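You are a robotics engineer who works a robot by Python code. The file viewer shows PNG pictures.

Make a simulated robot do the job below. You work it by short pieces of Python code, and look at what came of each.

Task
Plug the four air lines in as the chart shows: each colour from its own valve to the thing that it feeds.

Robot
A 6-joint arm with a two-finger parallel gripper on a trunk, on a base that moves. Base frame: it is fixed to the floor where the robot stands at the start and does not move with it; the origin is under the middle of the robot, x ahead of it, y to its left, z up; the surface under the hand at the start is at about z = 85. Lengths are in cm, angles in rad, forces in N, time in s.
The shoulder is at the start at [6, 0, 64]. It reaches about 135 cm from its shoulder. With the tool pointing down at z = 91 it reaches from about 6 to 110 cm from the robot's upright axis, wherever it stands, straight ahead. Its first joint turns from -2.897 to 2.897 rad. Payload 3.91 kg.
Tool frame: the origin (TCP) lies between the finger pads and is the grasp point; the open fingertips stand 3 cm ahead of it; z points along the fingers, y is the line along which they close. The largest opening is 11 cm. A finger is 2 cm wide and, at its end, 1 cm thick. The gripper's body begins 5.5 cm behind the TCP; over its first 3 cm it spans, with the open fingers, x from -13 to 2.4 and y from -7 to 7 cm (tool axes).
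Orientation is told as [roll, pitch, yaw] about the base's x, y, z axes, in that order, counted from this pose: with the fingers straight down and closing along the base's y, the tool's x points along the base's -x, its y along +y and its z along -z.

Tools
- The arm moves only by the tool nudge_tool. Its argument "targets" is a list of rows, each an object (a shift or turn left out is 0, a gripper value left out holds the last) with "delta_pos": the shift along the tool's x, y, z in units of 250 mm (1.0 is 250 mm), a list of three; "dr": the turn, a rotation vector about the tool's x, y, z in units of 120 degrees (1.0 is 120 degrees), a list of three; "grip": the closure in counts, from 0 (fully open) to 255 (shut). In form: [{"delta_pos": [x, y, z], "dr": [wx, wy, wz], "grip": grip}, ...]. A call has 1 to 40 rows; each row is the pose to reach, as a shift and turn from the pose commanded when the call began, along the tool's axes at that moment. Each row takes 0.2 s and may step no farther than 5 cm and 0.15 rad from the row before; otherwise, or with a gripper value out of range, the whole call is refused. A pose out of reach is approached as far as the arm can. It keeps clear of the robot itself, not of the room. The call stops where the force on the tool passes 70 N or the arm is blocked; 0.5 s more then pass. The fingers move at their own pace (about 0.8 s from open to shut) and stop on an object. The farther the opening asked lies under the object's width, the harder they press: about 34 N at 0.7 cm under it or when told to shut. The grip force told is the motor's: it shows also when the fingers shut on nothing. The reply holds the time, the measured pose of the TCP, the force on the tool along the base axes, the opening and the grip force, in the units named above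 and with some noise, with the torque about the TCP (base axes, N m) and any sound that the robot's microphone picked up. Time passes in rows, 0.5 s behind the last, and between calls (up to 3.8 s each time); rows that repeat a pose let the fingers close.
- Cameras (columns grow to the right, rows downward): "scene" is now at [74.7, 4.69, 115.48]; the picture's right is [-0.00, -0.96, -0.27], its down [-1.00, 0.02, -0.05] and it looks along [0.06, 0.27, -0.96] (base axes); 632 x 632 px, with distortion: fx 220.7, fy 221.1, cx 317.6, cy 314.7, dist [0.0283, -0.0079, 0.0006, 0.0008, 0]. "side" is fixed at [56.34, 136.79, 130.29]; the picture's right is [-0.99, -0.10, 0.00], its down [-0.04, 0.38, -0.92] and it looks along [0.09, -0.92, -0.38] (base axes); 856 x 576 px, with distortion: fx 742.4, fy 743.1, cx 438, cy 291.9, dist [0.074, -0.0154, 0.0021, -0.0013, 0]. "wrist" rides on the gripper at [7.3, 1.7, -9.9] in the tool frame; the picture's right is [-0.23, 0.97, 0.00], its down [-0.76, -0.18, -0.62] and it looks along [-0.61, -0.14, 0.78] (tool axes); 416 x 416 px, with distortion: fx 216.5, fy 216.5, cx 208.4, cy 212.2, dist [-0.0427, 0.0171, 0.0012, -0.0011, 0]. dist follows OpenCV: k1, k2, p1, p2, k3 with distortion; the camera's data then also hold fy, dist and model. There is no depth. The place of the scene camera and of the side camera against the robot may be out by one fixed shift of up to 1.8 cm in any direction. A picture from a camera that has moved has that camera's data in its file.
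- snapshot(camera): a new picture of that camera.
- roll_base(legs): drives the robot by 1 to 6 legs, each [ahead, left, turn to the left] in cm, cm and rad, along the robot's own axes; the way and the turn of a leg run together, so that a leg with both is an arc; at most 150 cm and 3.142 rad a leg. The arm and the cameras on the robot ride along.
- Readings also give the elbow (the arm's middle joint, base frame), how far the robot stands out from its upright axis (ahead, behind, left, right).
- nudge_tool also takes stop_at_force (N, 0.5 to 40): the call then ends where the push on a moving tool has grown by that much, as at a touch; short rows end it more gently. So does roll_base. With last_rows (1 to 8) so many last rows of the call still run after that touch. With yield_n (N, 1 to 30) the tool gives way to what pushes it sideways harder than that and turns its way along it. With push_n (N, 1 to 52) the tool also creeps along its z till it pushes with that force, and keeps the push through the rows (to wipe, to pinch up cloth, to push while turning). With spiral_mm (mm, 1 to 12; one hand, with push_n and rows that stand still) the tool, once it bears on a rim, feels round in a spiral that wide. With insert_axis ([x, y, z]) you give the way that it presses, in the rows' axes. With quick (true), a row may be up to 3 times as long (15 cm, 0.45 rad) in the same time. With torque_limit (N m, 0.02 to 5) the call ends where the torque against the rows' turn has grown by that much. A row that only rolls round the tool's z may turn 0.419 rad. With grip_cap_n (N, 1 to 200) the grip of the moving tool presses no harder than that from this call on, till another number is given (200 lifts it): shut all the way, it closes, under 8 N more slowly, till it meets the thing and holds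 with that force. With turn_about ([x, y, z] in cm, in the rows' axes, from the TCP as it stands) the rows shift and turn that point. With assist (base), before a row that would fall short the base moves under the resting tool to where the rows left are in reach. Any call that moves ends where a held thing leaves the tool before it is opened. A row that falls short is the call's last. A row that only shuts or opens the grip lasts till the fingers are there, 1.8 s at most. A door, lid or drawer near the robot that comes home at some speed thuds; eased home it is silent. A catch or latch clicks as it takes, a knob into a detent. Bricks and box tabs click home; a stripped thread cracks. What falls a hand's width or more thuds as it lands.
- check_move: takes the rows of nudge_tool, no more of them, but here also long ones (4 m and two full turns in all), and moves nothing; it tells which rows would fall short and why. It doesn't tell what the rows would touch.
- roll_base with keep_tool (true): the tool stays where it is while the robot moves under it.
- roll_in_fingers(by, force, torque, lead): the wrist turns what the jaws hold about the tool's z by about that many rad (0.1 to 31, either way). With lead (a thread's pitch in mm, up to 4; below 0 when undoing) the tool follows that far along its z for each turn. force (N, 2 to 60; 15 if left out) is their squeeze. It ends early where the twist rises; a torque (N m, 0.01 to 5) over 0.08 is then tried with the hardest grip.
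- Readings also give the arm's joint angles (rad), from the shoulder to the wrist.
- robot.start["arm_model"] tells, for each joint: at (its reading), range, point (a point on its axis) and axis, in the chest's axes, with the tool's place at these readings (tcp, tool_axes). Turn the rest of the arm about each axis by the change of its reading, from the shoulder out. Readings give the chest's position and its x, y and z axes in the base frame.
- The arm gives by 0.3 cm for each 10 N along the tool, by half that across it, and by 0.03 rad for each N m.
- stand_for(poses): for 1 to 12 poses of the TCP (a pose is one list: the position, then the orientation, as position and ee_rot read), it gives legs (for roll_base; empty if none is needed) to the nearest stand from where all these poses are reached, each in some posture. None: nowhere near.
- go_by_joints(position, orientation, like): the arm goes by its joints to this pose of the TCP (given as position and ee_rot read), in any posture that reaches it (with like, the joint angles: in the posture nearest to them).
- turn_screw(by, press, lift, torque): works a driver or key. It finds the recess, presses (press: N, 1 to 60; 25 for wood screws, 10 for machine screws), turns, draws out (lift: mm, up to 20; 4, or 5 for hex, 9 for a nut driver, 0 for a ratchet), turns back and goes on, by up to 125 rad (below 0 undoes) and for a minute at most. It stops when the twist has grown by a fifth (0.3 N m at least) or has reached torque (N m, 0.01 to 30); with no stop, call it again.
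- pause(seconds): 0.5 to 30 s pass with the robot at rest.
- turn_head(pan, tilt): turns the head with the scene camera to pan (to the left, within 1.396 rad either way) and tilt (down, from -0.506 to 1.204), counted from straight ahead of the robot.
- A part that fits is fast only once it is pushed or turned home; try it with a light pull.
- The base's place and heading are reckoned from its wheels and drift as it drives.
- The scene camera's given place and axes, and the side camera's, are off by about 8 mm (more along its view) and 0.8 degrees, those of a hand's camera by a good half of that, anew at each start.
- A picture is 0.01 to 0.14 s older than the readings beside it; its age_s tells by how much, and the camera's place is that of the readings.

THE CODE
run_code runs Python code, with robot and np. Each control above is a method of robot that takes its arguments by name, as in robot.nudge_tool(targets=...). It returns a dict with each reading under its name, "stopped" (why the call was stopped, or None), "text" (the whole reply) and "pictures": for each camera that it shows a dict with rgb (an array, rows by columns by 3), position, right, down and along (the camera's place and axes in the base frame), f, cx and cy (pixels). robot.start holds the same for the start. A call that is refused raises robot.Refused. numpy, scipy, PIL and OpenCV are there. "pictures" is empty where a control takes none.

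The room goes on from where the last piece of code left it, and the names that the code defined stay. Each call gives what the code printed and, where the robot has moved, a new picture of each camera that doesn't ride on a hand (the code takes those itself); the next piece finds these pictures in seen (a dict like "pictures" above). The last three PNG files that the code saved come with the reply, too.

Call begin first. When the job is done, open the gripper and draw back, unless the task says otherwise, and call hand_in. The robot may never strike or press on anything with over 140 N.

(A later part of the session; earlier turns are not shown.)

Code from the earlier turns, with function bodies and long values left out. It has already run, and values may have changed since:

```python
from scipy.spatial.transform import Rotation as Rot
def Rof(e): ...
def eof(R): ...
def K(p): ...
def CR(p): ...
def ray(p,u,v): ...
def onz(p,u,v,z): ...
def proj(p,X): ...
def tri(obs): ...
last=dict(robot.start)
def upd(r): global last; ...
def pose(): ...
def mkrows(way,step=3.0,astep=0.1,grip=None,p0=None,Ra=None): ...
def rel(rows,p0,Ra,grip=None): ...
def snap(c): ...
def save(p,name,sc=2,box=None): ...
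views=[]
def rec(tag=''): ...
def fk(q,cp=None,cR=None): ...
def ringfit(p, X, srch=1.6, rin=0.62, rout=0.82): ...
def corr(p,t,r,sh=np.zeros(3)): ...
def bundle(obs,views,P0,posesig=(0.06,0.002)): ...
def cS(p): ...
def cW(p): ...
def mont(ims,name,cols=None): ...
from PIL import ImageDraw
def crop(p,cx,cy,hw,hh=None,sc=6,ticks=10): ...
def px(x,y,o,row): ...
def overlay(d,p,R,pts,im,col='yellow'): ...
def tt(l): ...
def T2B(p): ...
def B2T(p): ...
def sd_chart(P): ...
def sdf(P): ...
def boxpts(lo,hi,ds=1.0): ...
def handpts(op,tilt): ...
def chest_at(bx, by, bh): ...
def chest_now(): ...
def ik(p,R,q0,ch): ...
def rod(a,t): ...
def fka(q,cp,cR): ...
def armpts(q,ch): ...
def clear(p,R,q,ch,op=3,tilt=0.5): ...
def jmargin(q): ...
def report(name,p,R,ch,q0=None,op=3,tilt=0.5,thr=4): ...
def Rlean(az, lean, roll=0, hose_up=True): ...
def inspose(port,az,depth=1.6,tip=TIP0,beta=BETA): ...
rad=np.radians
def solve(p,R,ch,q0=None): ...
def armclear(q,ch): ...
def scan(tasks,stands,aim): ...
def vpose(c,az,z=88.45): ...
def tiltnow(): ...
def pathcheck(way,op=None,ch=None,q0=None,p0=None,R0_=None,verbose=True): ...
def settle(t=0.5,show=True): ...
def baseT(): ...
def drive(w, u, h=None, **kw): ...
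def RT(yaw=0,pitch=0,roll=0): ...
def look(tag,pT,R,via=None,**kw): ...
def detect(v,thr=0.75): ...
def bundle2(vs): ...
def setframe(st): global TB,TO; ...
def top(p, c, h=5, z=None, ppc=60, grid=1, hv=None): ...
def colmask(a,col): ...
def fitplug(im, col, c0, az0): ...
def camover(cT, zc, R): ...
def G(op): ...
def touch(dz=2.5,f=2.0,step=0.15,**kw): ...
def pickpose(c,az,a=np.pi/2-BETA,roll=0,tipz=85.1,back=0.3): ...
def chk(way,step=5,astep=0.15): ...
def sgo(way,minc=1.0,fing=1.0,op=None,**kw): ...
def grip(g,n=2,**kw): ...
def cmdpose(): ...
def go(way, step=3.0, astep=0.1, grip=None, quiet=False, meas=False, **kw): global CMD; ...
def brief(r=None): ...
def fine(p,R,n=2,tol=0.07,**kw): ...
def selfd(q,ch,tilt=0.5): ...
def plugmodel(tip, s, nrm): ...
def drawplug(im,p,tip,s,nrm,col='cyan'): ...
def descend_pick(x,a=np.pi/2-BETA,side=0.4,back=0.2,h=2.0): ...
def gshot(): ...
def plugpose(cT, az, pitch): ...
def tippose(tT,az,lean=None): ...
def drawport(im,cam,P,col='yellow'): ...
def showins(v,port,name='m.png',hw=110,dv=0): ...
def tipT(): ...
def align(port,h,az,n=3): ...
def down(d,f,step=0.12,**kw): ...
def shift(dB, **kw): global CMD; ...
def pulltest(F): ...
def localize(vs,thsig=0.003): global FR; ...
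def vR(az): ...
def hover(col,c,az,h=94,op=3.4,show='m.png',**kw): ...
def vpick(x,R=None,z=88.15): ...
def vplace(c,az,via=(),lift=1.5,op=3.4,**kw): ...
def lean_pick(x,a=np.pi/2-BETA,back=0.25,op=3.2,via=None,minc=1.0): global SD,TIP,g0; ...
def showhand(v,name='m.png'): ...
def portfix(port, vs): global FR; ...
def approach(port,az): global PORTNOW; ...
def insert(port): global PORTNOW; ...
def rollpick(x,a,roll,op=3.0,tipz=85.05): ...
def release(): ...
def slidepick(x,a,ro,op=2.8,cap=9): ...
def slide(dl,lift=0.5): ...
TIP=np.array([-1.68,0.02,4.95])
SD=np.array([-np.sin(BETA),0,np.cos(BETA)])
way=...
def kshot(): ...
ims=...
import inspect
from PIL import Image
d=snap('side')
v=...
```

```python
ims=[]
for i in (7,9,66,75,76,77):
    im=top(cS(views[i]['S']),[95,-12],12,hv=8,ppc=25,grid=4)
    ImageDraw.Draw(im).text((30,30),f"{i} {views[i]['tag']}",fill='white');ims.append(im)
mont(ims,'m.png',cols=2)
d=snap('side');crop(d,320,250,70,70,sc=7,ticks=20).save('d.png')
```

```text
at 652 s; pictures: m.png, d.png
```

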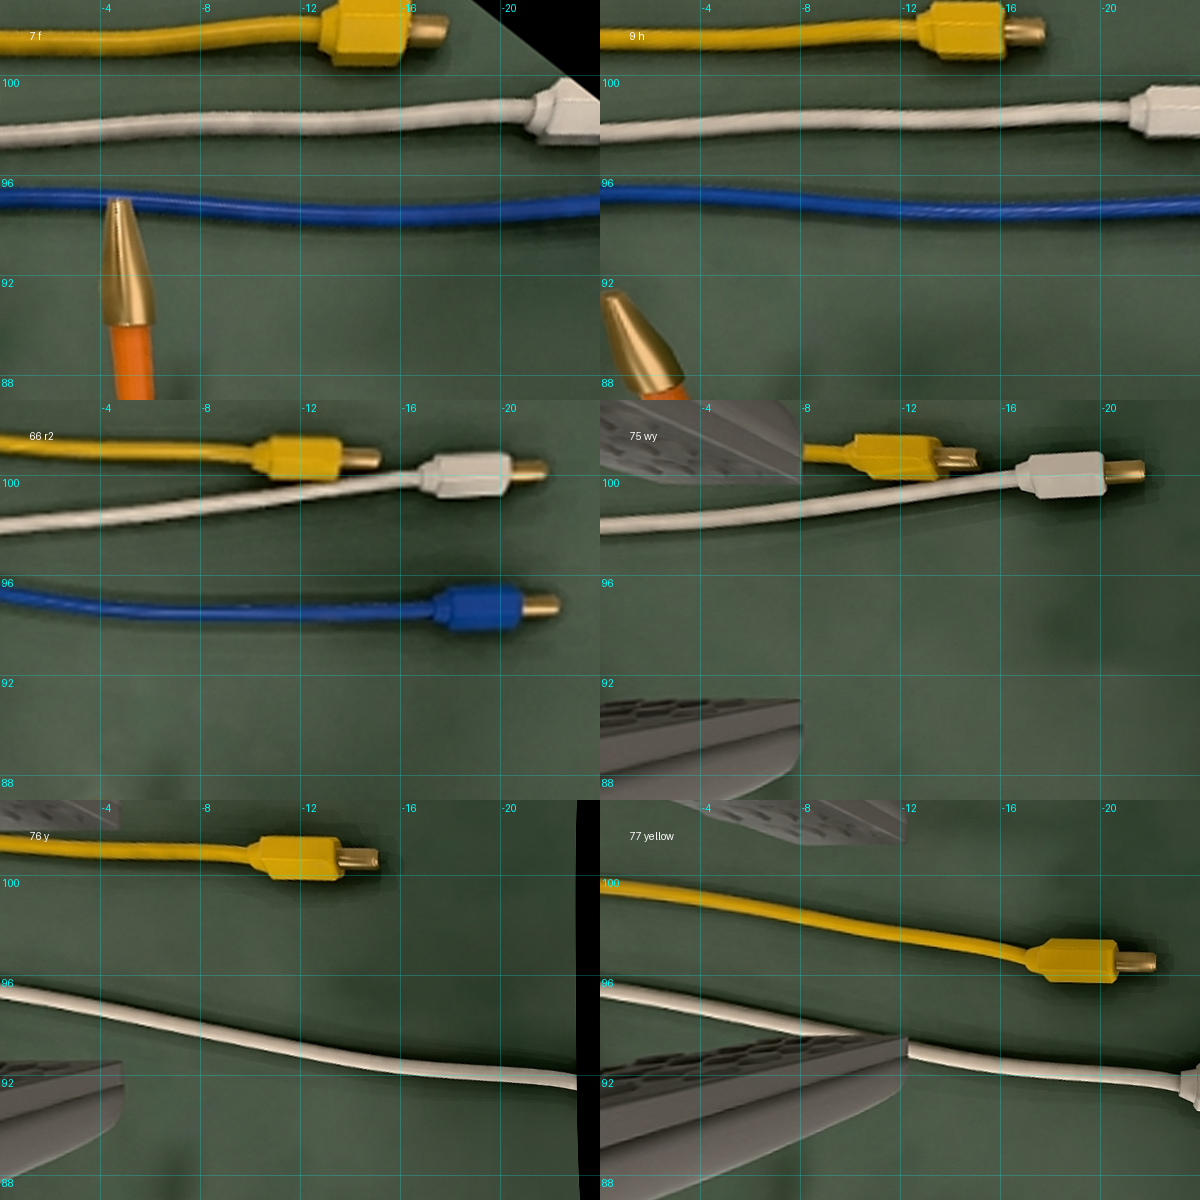

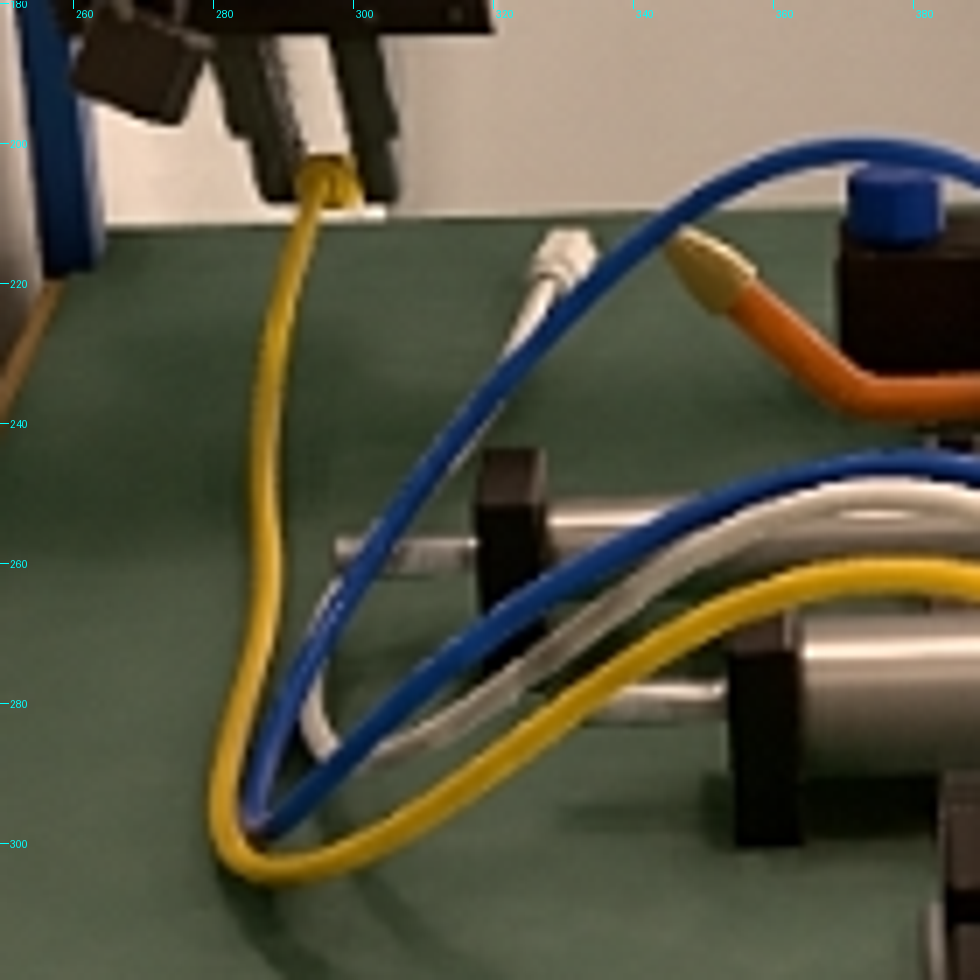

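```python
ims=[]
for i in (60,69,70,79):
    im=Image.fromarray(views[i]['W']['rgb']);ImageDraw.Draw(im).text((10,10),f"{i} {views[i]['tag']}",fill='white');ims.append(im)
for i in (58,69,78,79):
    im=Image.fromarray(views[i]['S']['rgb']).crop((110,216,526,632));ImageDraw.Draw(im).text((10,10),f"{i} {views[i]['tag']}",fill='white');ims.append(im)
mont(ims,'m.png',cols=4)
crop(d,410,265,60,80,sc=7,ticks=20).save('d.png')
```

```text
at 652 s; pictures: m.png, d.png
```

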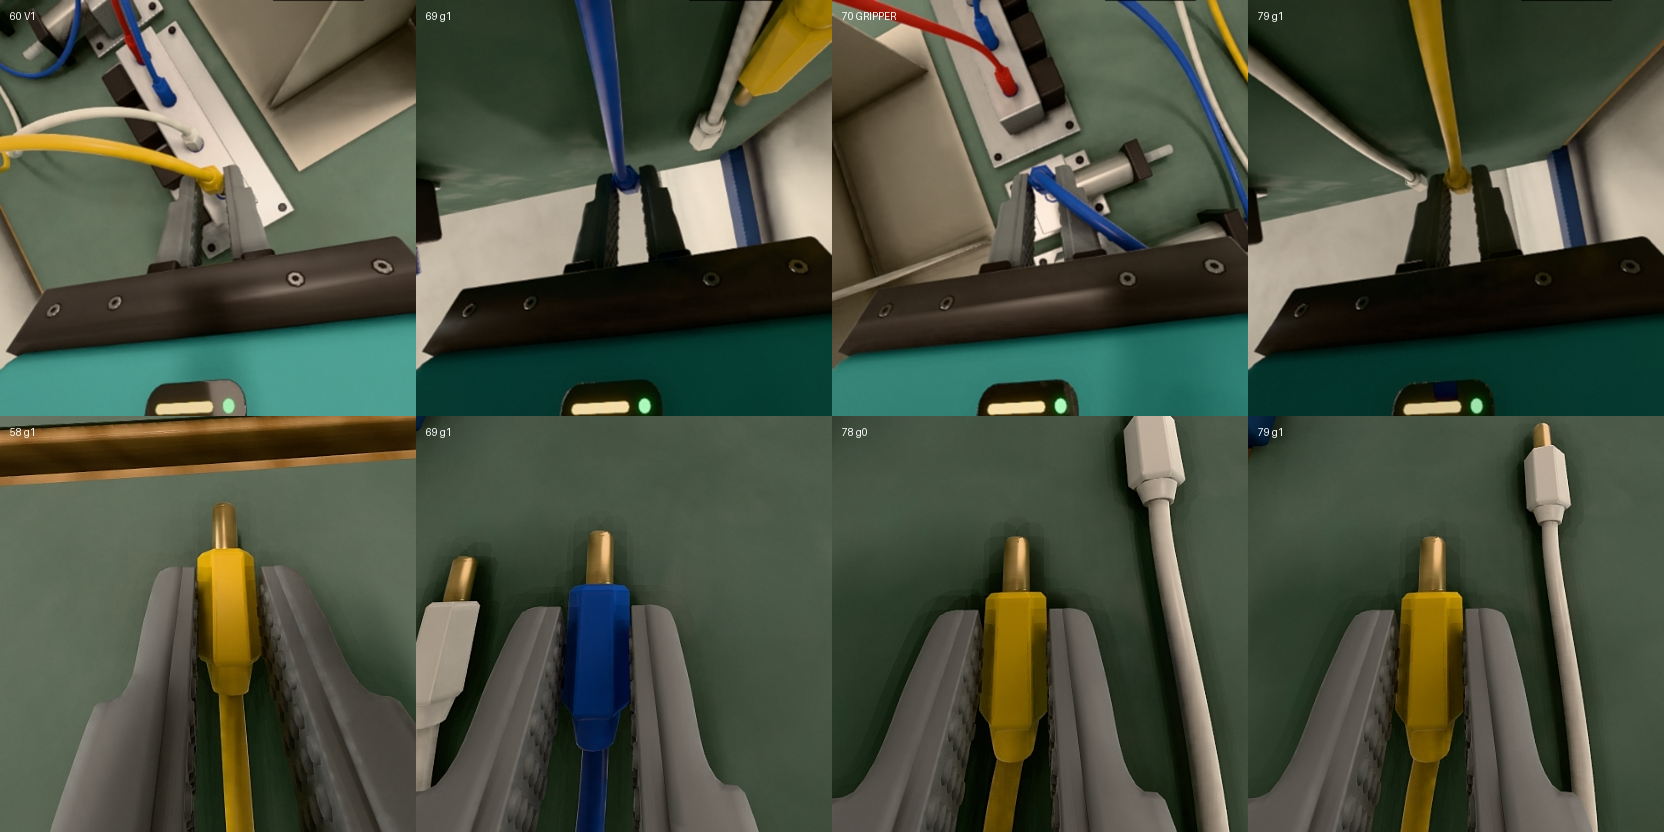

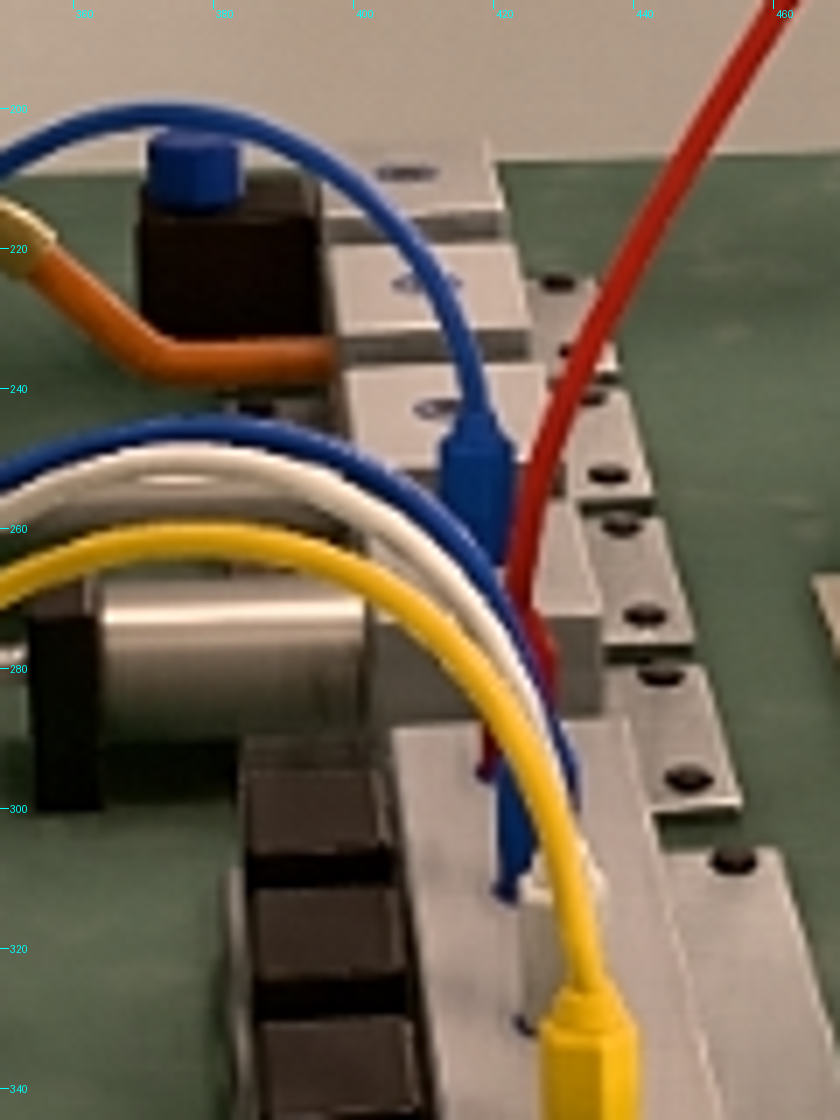

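```python
def rollpose(cT,az_,pitch,roll):
    p,R=plugpose(cT,az_,pitch);ax=R@SD;Q=Rot.from_rotvec(ax*roll).as_matrix();c=T2B(cT)
    return c+Q@(p-c),Q@R
for ro in(-45,45):
    w_=[rollpose([95,-14.5,97],rad(-94),rad(-30),0),rollpose([95,-14.5,97],rad(-94),rad(-30),rad(ro))]
    print(ro);pathcheck(w_);print(chk(w_))
```

```text
-45
path 19 rows, ikerr 0.27, jm (-0.51, 5, 18), qend [ 0.01  1.03  0.21 -0.69  2.52  1.  ] {'body': (0.4, 'wall', 18), 'box': (1.7, 'wall', 18), 'head': (-2.6, 'wall', 18), 'hbr': (-1.7, 'wall', 18), 'flange': (-0.7, 'wall', 18), 'wrist': (-5.5, 'wall', 18), 'upper': (-9.4, 'table', 18), 'elbow': (-2.0, 'table', 18), 'fore': (-3.8, 'wall', 18)}
would fall short: row 5, 6, 7, 8 (row 5: joint 5 at its end (1 is at the shoulder); short by 0.3 cm and 0.14 rad; no clear posture reaches the last pose from here; it does with the base 21.2 cm ahead and 21.2 to the left; with assist the robot looks for a place from which the rows are in reach)
45
path 19 rows, ikerr 0.02, jm (0.19, 5, 4), qend [-0.08  0.43  1.27 -0.82  1.31  2.67] {'wrist': (3.9, 'wall', 0)}
every row is in reach
at 652 s; pictures: scene, side
```

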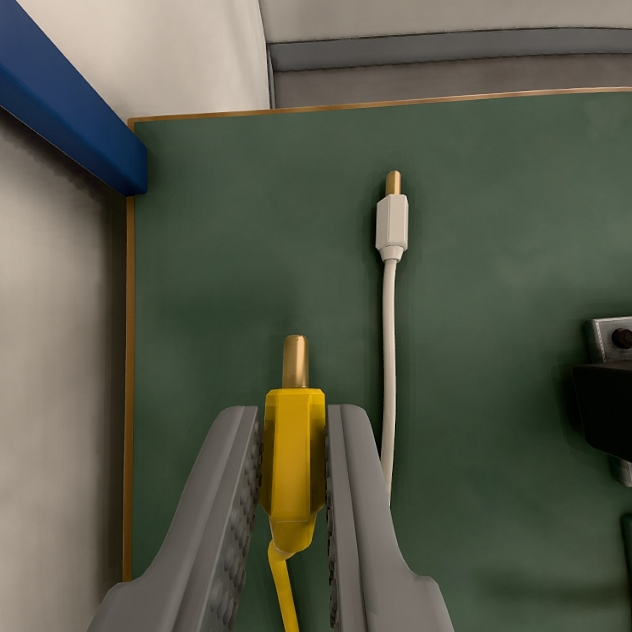

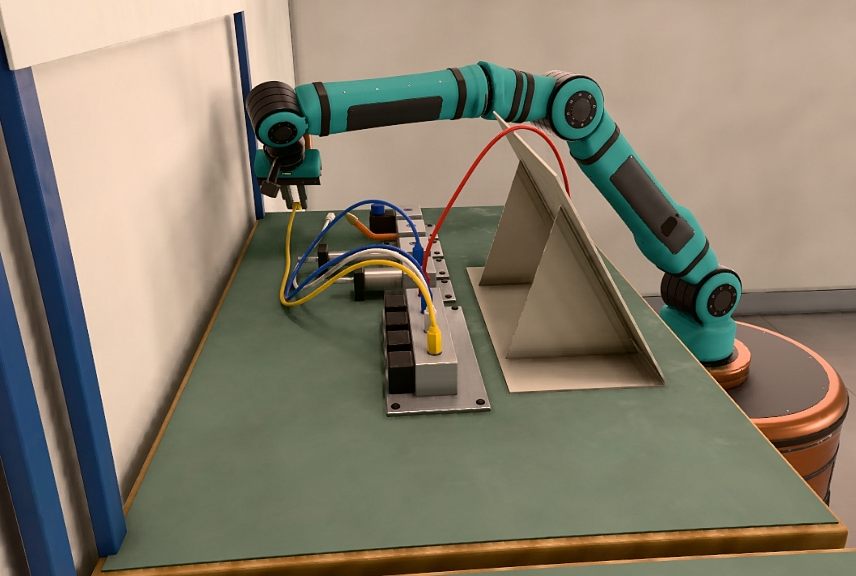

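```python
PORTNOW='DOOR'
ims=[]
for ro in(0,25,50):
    sgo([rollpose([95,-14.5,97],rad(-94),rad(-30),rad(ro))],step=1.2,astep=0.07,quiet=True);settle(show=False)
    s=snap('scene');ims+=kshot()+[crop(s,296,552,80,80,sc=3,ticks=0)]
    print(last['opening'],last['ft_force'],last['ft_torque'])
mont(ims,'m.png',cols=3)
```

```text
path 5 rows, ikerr 0.02, jm (0.19, 5, 4), qend [-0.02  0.63  0.87 -0.5   1.81  1.87] {'wrist': (3.9, 'wall', 0)}
1.58 [0.2, -0.6, 0.0] [-0.01, 0.05, -0.04]
path 8 rows, ikerr 0.00, jm (0.23, 5, 0), qend [-0.05  0.5   1.12 -0.63  1.49  2.28] {}
1.58 [0.3, -0.7, 0.1] [0.02, -0.01, 0.01]
path 8 rows, ikerr 0.00, jm (0.23, 6, 7), qend [-0.09  0.42  1.31 -0.88  1.27  2.77] {}
1.58 [0.6, 0.1, 0.2] [-0.01, 0.02, 0.06]
at 659 s; pictures: scene, side, m.png
```

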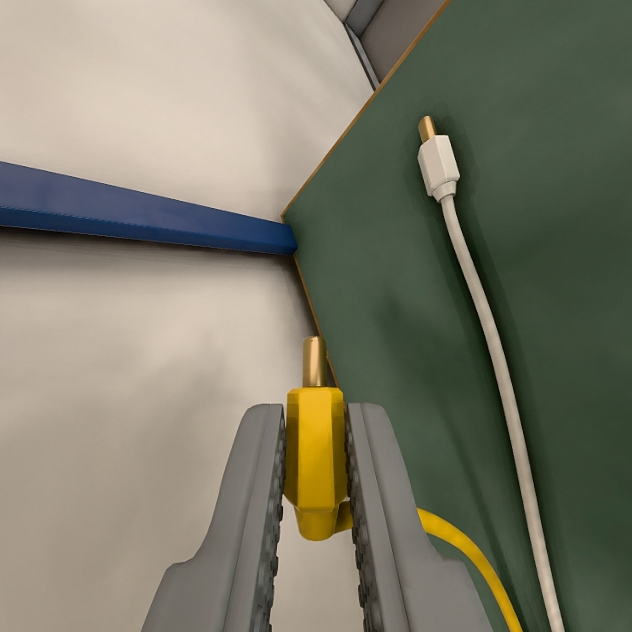

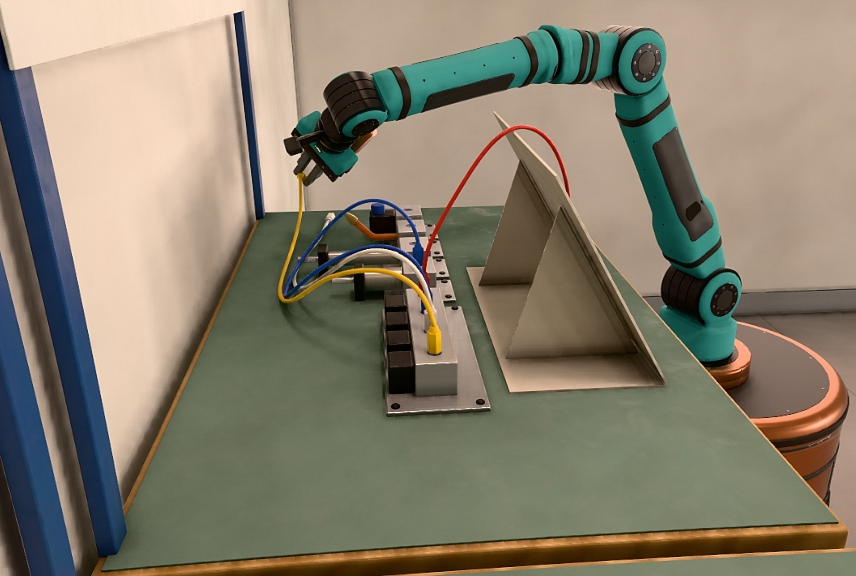

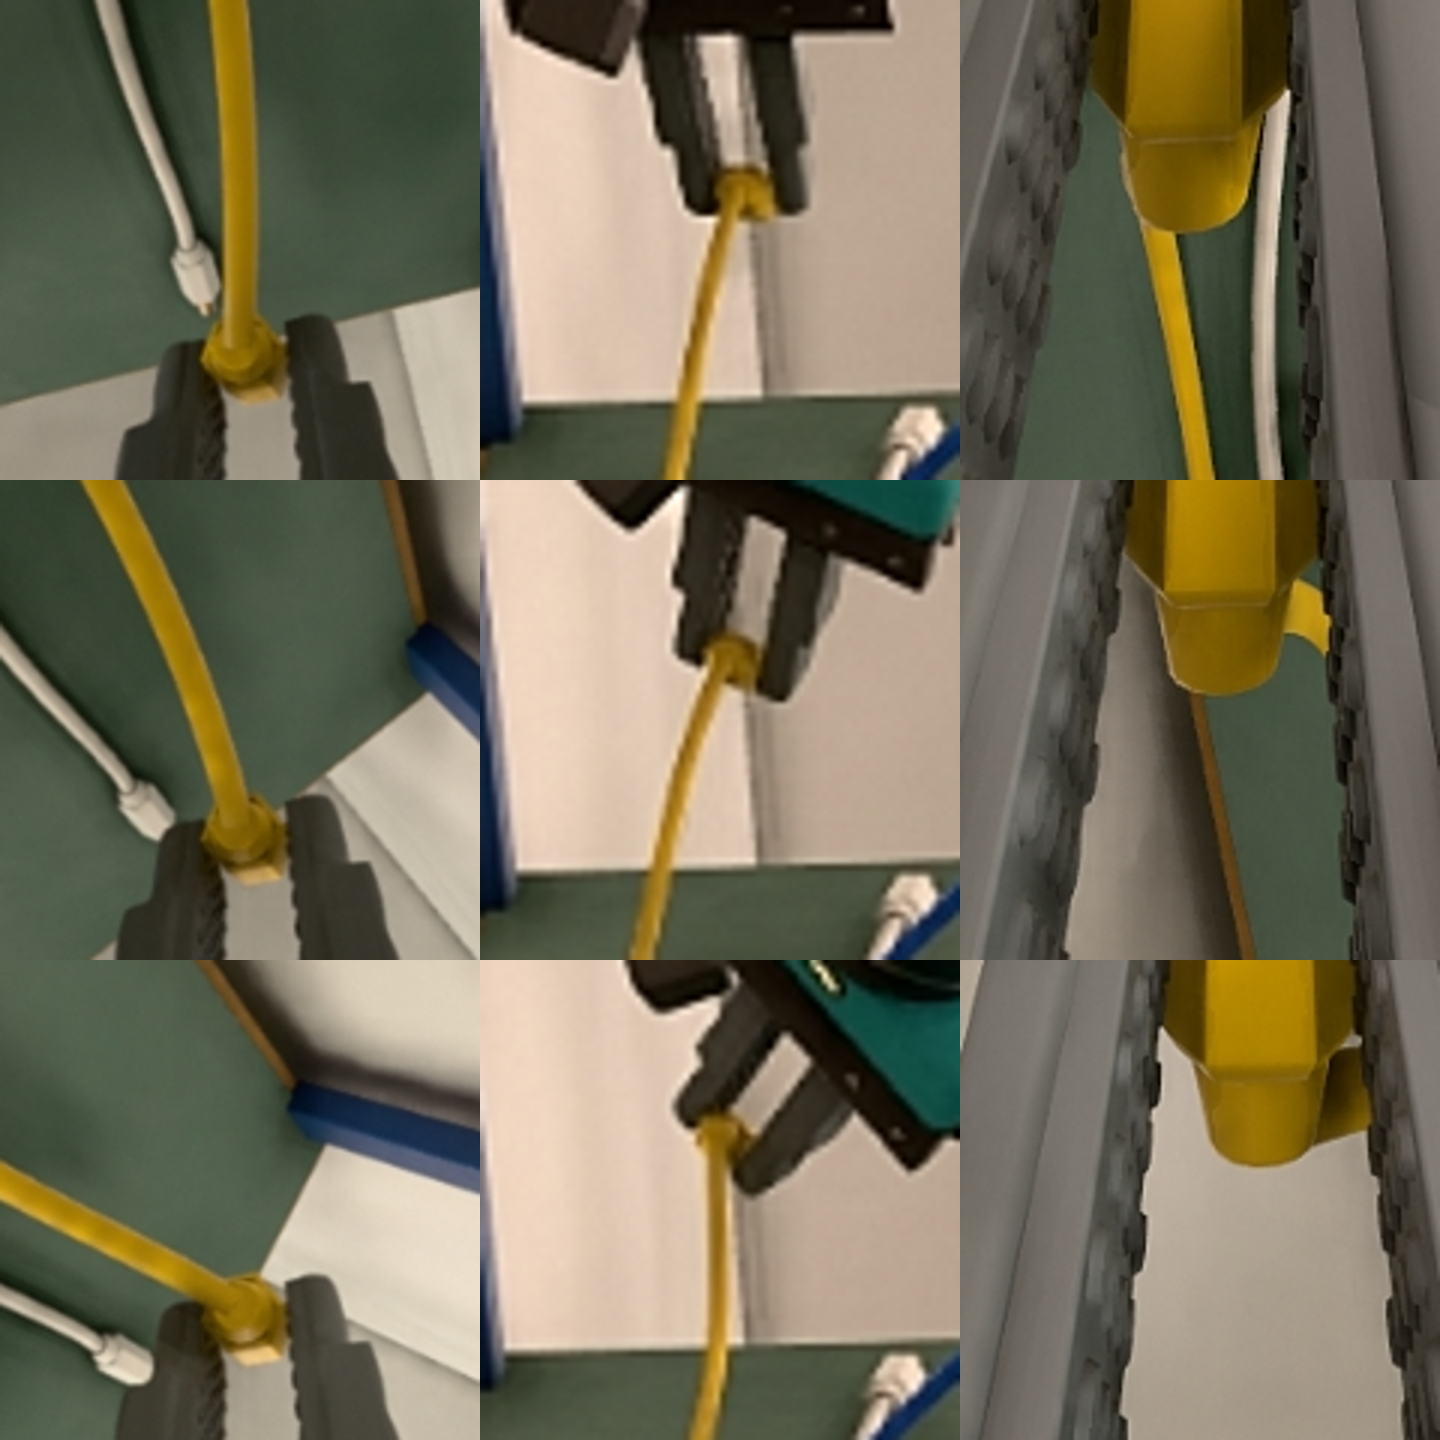

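```python
def sshot():
    d=snap('side');return crop(d,320,240,80,80,sc=3,ticks=0)
ims=[]
def shots():
    s=snap('scene');w=snap('wrist')
    return [crop(w,208,104,104,104,sc=2,ticks=0).resize((400,400)),sshot().resize((400,400)),Image.fromarray(s['rgb']).crop((170,332,470,632)).resize((400,400))]
ims+=shots()
sgo([rollpose([95,-14.5,97],rad(-94),rad(-30),rad(0))],step=1.2,astep=0.07,quiet=True);settle(show=False);ims+=shots()
sgo([rollpose([96.5,-17.5,89],rad(-94),rad(-48),0)],step=1.0,astep=0.06,quiet=True);settle(show=False);ims+=shots()
mont(ims,'m.png',cols=3)
```

```text
path 15 rows, ikerr 0.00, jm (0.19, 5, 14), qend [-0.02  0.63  0.87 -0.5   1.81  1.87] {}
path 6 rows, ikerr 0.00, jm (0.2, 5, 0), qend [-0.04  0.68  1.02 -0.77  1.77  1.94] {'finger': (3.2, 'table', 5), 'wrist': (3.3, 'wall', 5), 'upper': (3.6, 'table', 5)}
at 665 s; pictures: scene, side, m.png
```

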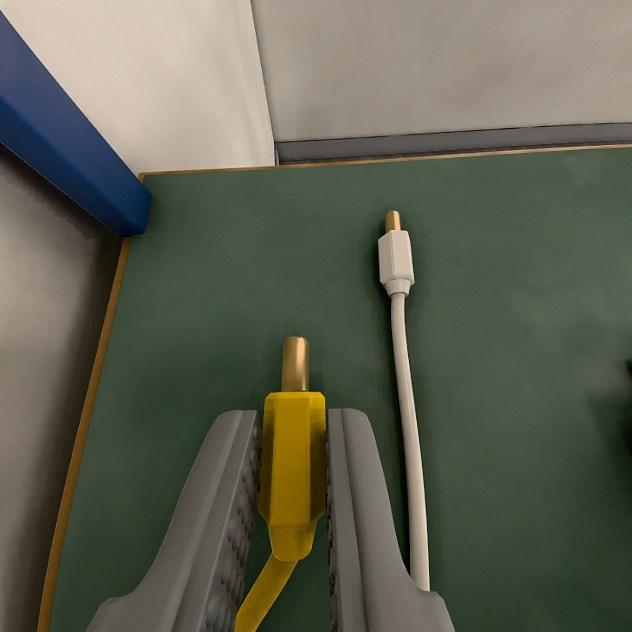

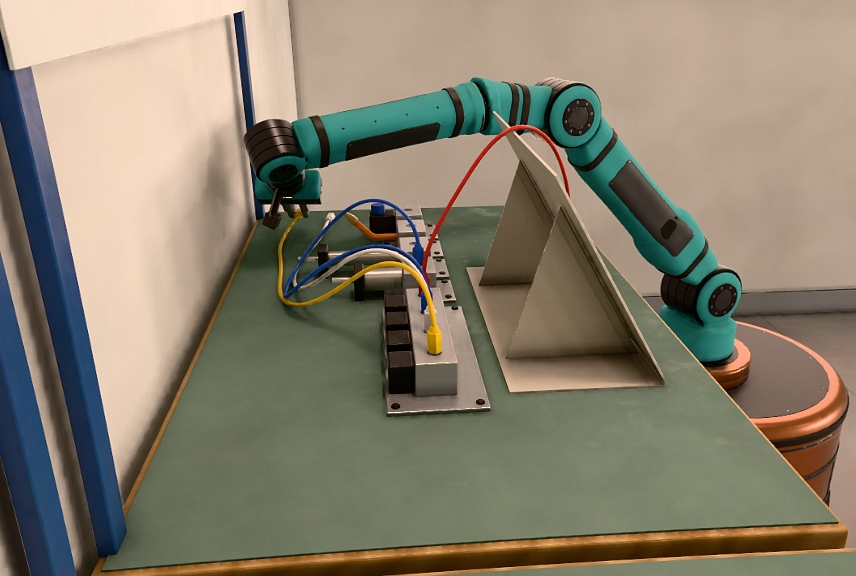

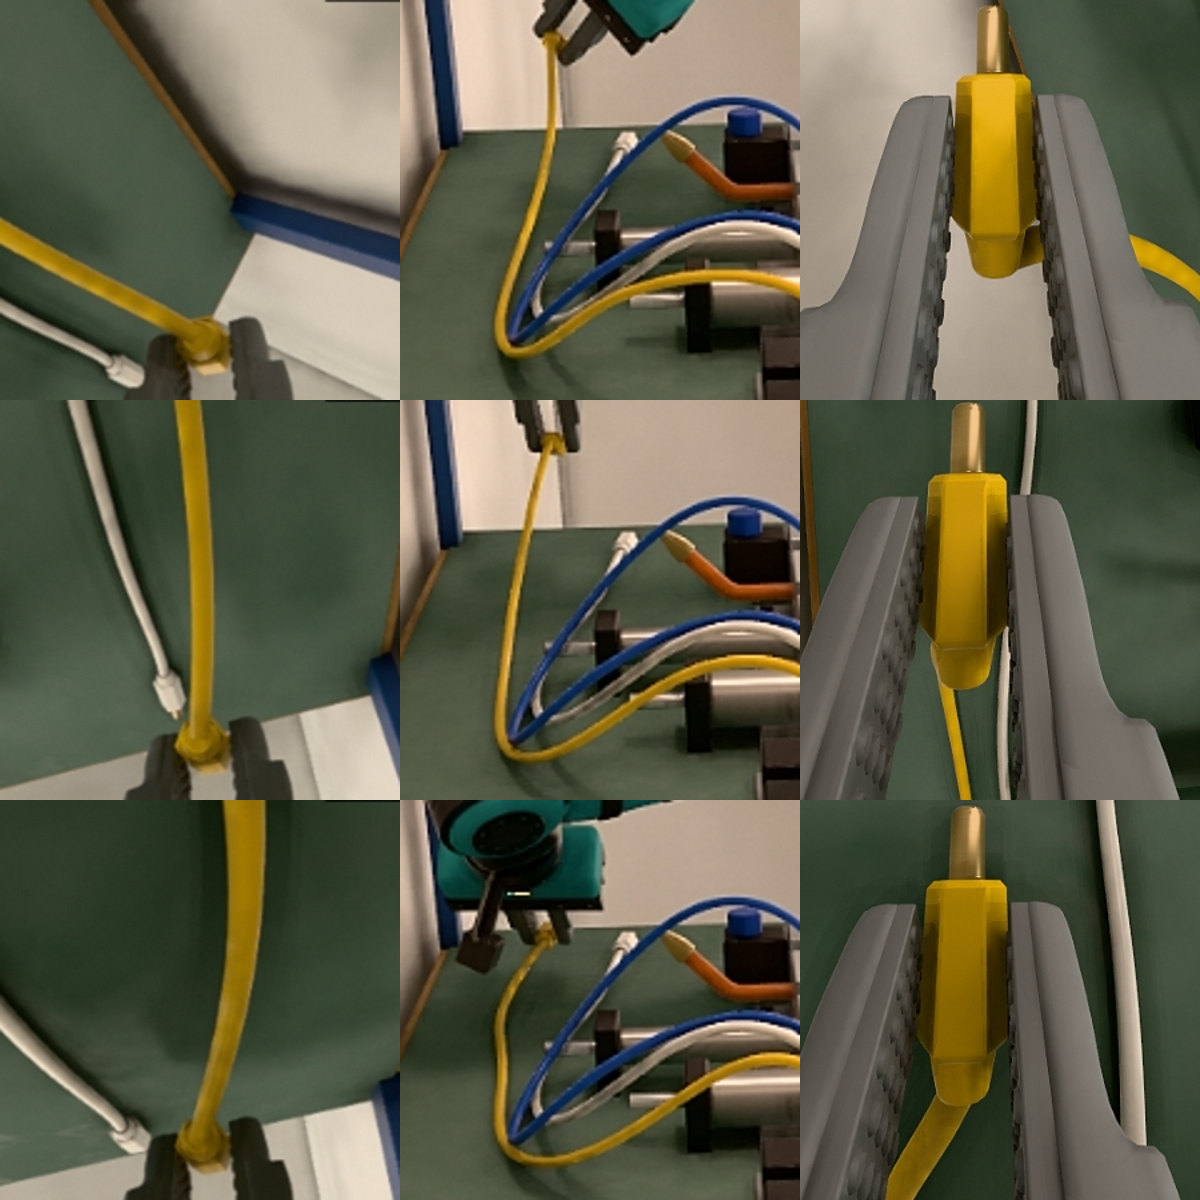

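```python
for cT,pit,ro in(([96.5,-17.5,91],-45,25),([96.5,-17.5,92],-45,45),([94,-17.5,91],-48,-20),([92,-19,91],-48,-30)):
    w_=[rollpose(cT,rad(-94),rad(pit),0),rollpose(cT,rad(-94),rad(pit),rad(ro))]
    print(cT,pit,ro);pathcheck(w_);print(chk(w_)[:150])
```

```text
[96.5, -17.5, 91] -45 25
path 10 rows, ikerr 0.02, jm (0.23, 5, 0), qend [-0.06  0.55  1.21 -0.87  1.49  2.34] {'body': (2.4, 'nozzle', 9), 'wrist': (3.3, 'wall', 0), 'upper': (3.7, 'table', 0)}
every row is in reach
[96.5, -17.5, 92] -45 45
path 17 rows, ikerr 0.01, jm (0.21, 5, 2), qend [-0.08  0.48  1.35 -1.06  1.33  2.71] {'body': (0.9, 'nozzle', 16), 'flange': (2.6, 'nozzle', 16), 'wrist': (3.3, 'wall', 0), 'upper': (3.7, 'table', 0)}
every row is in reach
[94, -17.5, 91] -48 -20
path 9 rows, ikerr 0.01, jm (-0.02, 5, 8), qend [-0.03  0.73  0.9  -0.74  2.03  1.63] {'finger': (3.8, 'table', 0), 'body': (3.4, 'nozzle', 1), 'head': (3.4, 'wall', 8), 'wrist': (0.7, 'wall', 8), 'upper': (1.3, 'table', 8), 'fore': (2.2, 'wall', 8)}
every row is in reach
[92, -19, 91] -48 -30
path 13 rows, ikerr 0.02, jm (-0.1, 5, 12), qend [-0.01  0.73  0.93 -0.74  2.11  1.5 ] {'finger': (3.6, 'table', 0), 'body': (3.4, 'nozzle', 1), 'head': (3.1, 'wall', 12), 'wrist': (0.3, 'wall', 12), 'upper': (1.3, 'table', 12), 'fore': (1.8, 'wall', 12)}
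would fall short: row 6 (row 6: joint 5 at its end (1 is at the shoulder); short by 0.3 cm and 0.14 rad; no clear posture reaches the last pose from h
at 665 s; pictures: scene, side
```

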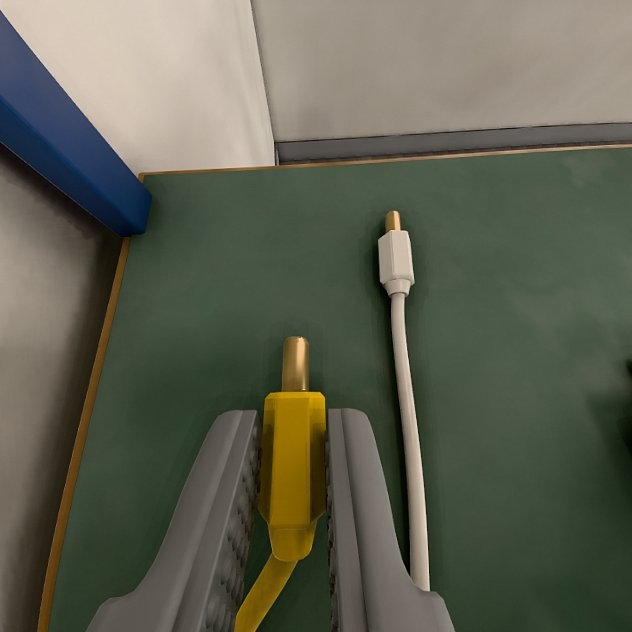

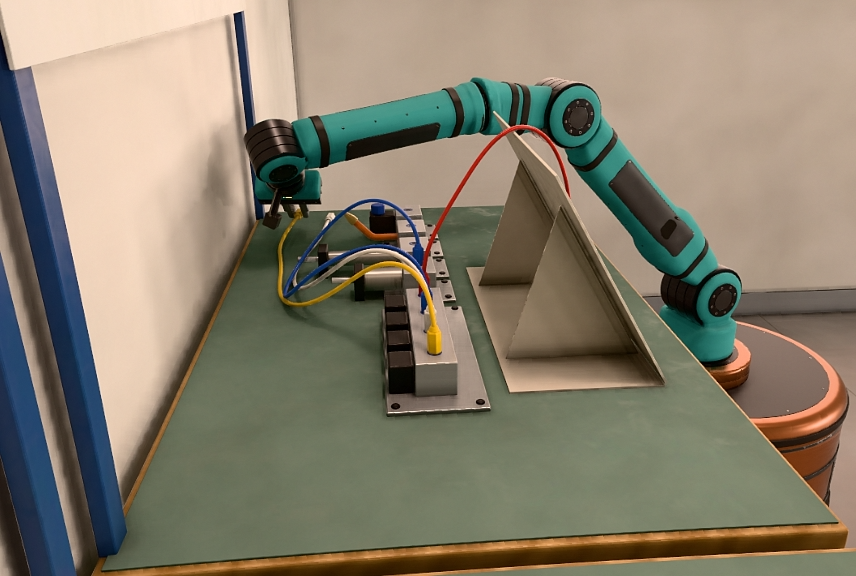

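```python
ims=[];RV=[]
for ro in(-9,12,35,-9):
    sgo([rollpose([96.3,-17.5,91.5],rad(-94),rad(-45),rad(ro))],step=1.0,astep=0.06,quiet=True);settle(show=False)
    v=rec('roll%d'%ro);v['D']=snap('side');RV.append(v);ims+=shots()
mont(ims,'m.png',cols=3)
```

```text
path 3 rows, ikerr 0.00, jm (0.1, 5, 2), qend [-0.02  0.72  0.89 -0.72  1.9   1.76] {'finger': (3.8, 'table', 0), 'body': (3.4, 'wall', 2), 'wrist': (1.2, 'wall', 2), 'upper': (1.9, 'table', 2), 'fore': (2.7, 'wall', 2)}
path 7 rows, ikerr 0.00, jm (0.14, 5, 0), qend [-0.05  0.6   1.1  -0.78  1.64  2.11] {'wrist': (2.1, 'wall', 0), 'upper': (2.7, 'table', 0), 'fore': (3.6, 'wall', 0)}
path 7 rows, ikerr 0.00, jm (0.41, 5, 0), qend [-0.07  0.51  1.29 -0.96  1.4   2.52] {'body': (1.5, 'nozzle', 6), 'flange': (3.6, 'nozzle', 6)}
path 13 rows, ikerr 0.00, jm (0.1, 5, 12), qend [-0.02  0.72  0.89 -0.72  1.91  1.76] {'body': (1.8, 'nozzle', 0), 'wrist': (1.2, 'wall', 12), 'upper': (1.9, 'table', 12), 'fore': (2.7, 'wall', 12)}
at 676 s; pictures: scene, side, m.png
```

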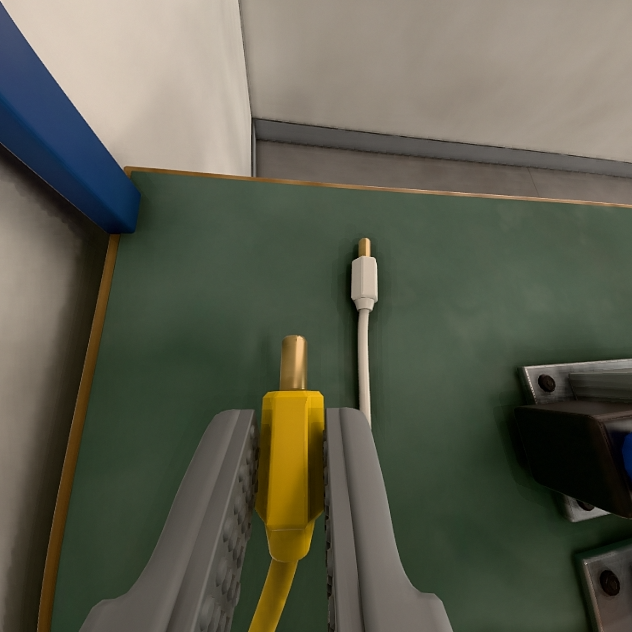

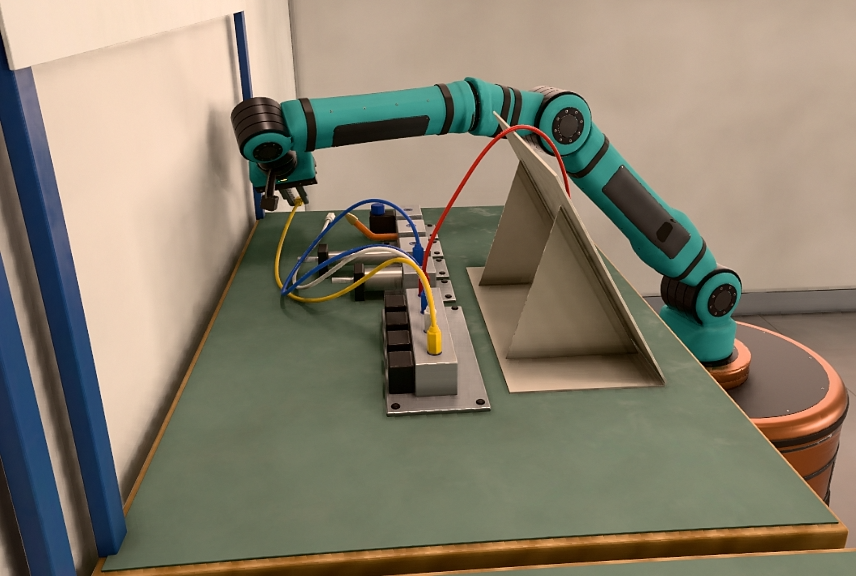

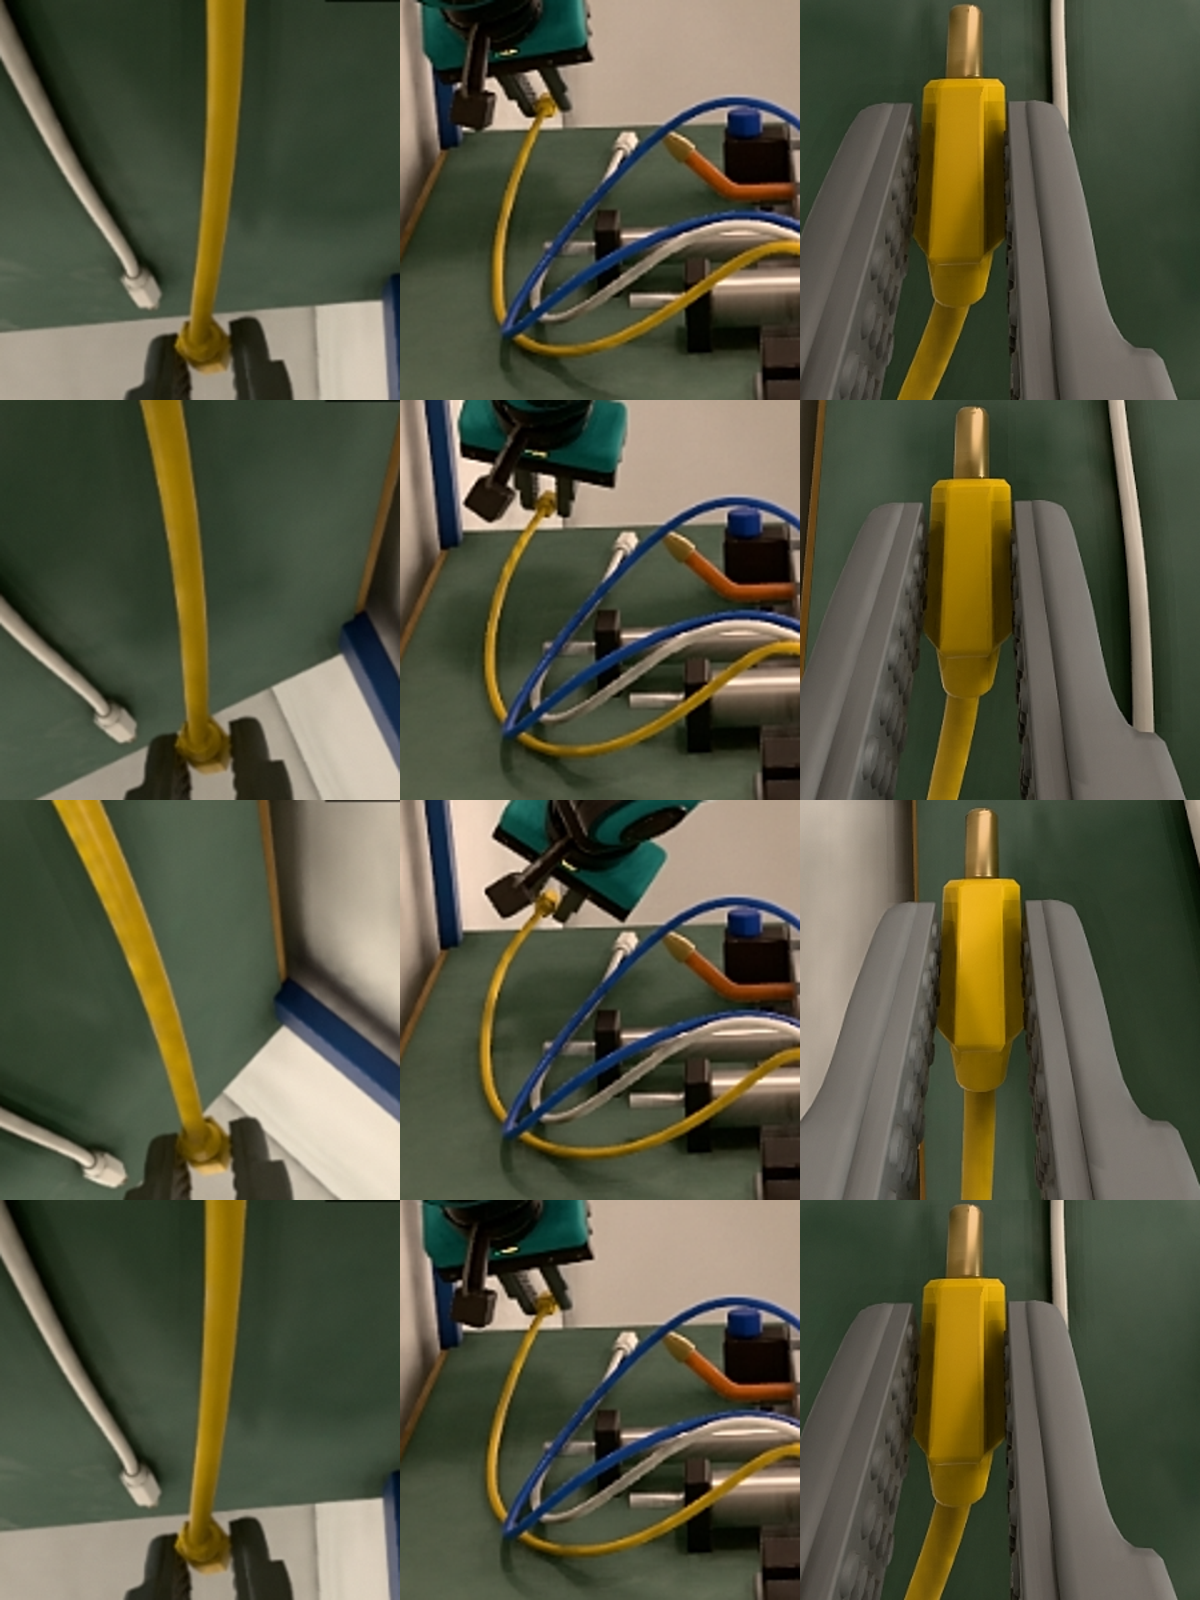

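```python
ims=[]
for cT,pit in(([96.3,-17,92],-30),([96.3,-16,93],-10),([96,-14.5,95],10)):
    sgo([plugpose(cT,rad(-94),rad(pit))],step=1.0,astep=0.06,quiet=True);settle(show=False)
    ims+=shots()
mont(ims,'m.png',cols=3)
```

```text
path 6 rows, ikerr 0.00, jm (0.13, 5, 0), qend [ 0.01  0.63  0.97 -0.5   1.72  1.89] {'body': (3.7, 'wall', 0), 'wrist': (1.7, 'wall', 0), 'upper': (2.5, 'table', 0), 'fore': (3.2, 'wall', 0)}
path 6 rows, ikerr 0.00, jm (0.31, 5, 0), qend [ 0.08  0.59  0.97 -0.17  1.63  1.85] {}
path 6 rows, ikerr 0.00, jm (0.39, 5, 0), qend [0.15 0.55 1.   0.17 1.55 1.78] {}
at 683 s; pictures: scene, side, m.png
```

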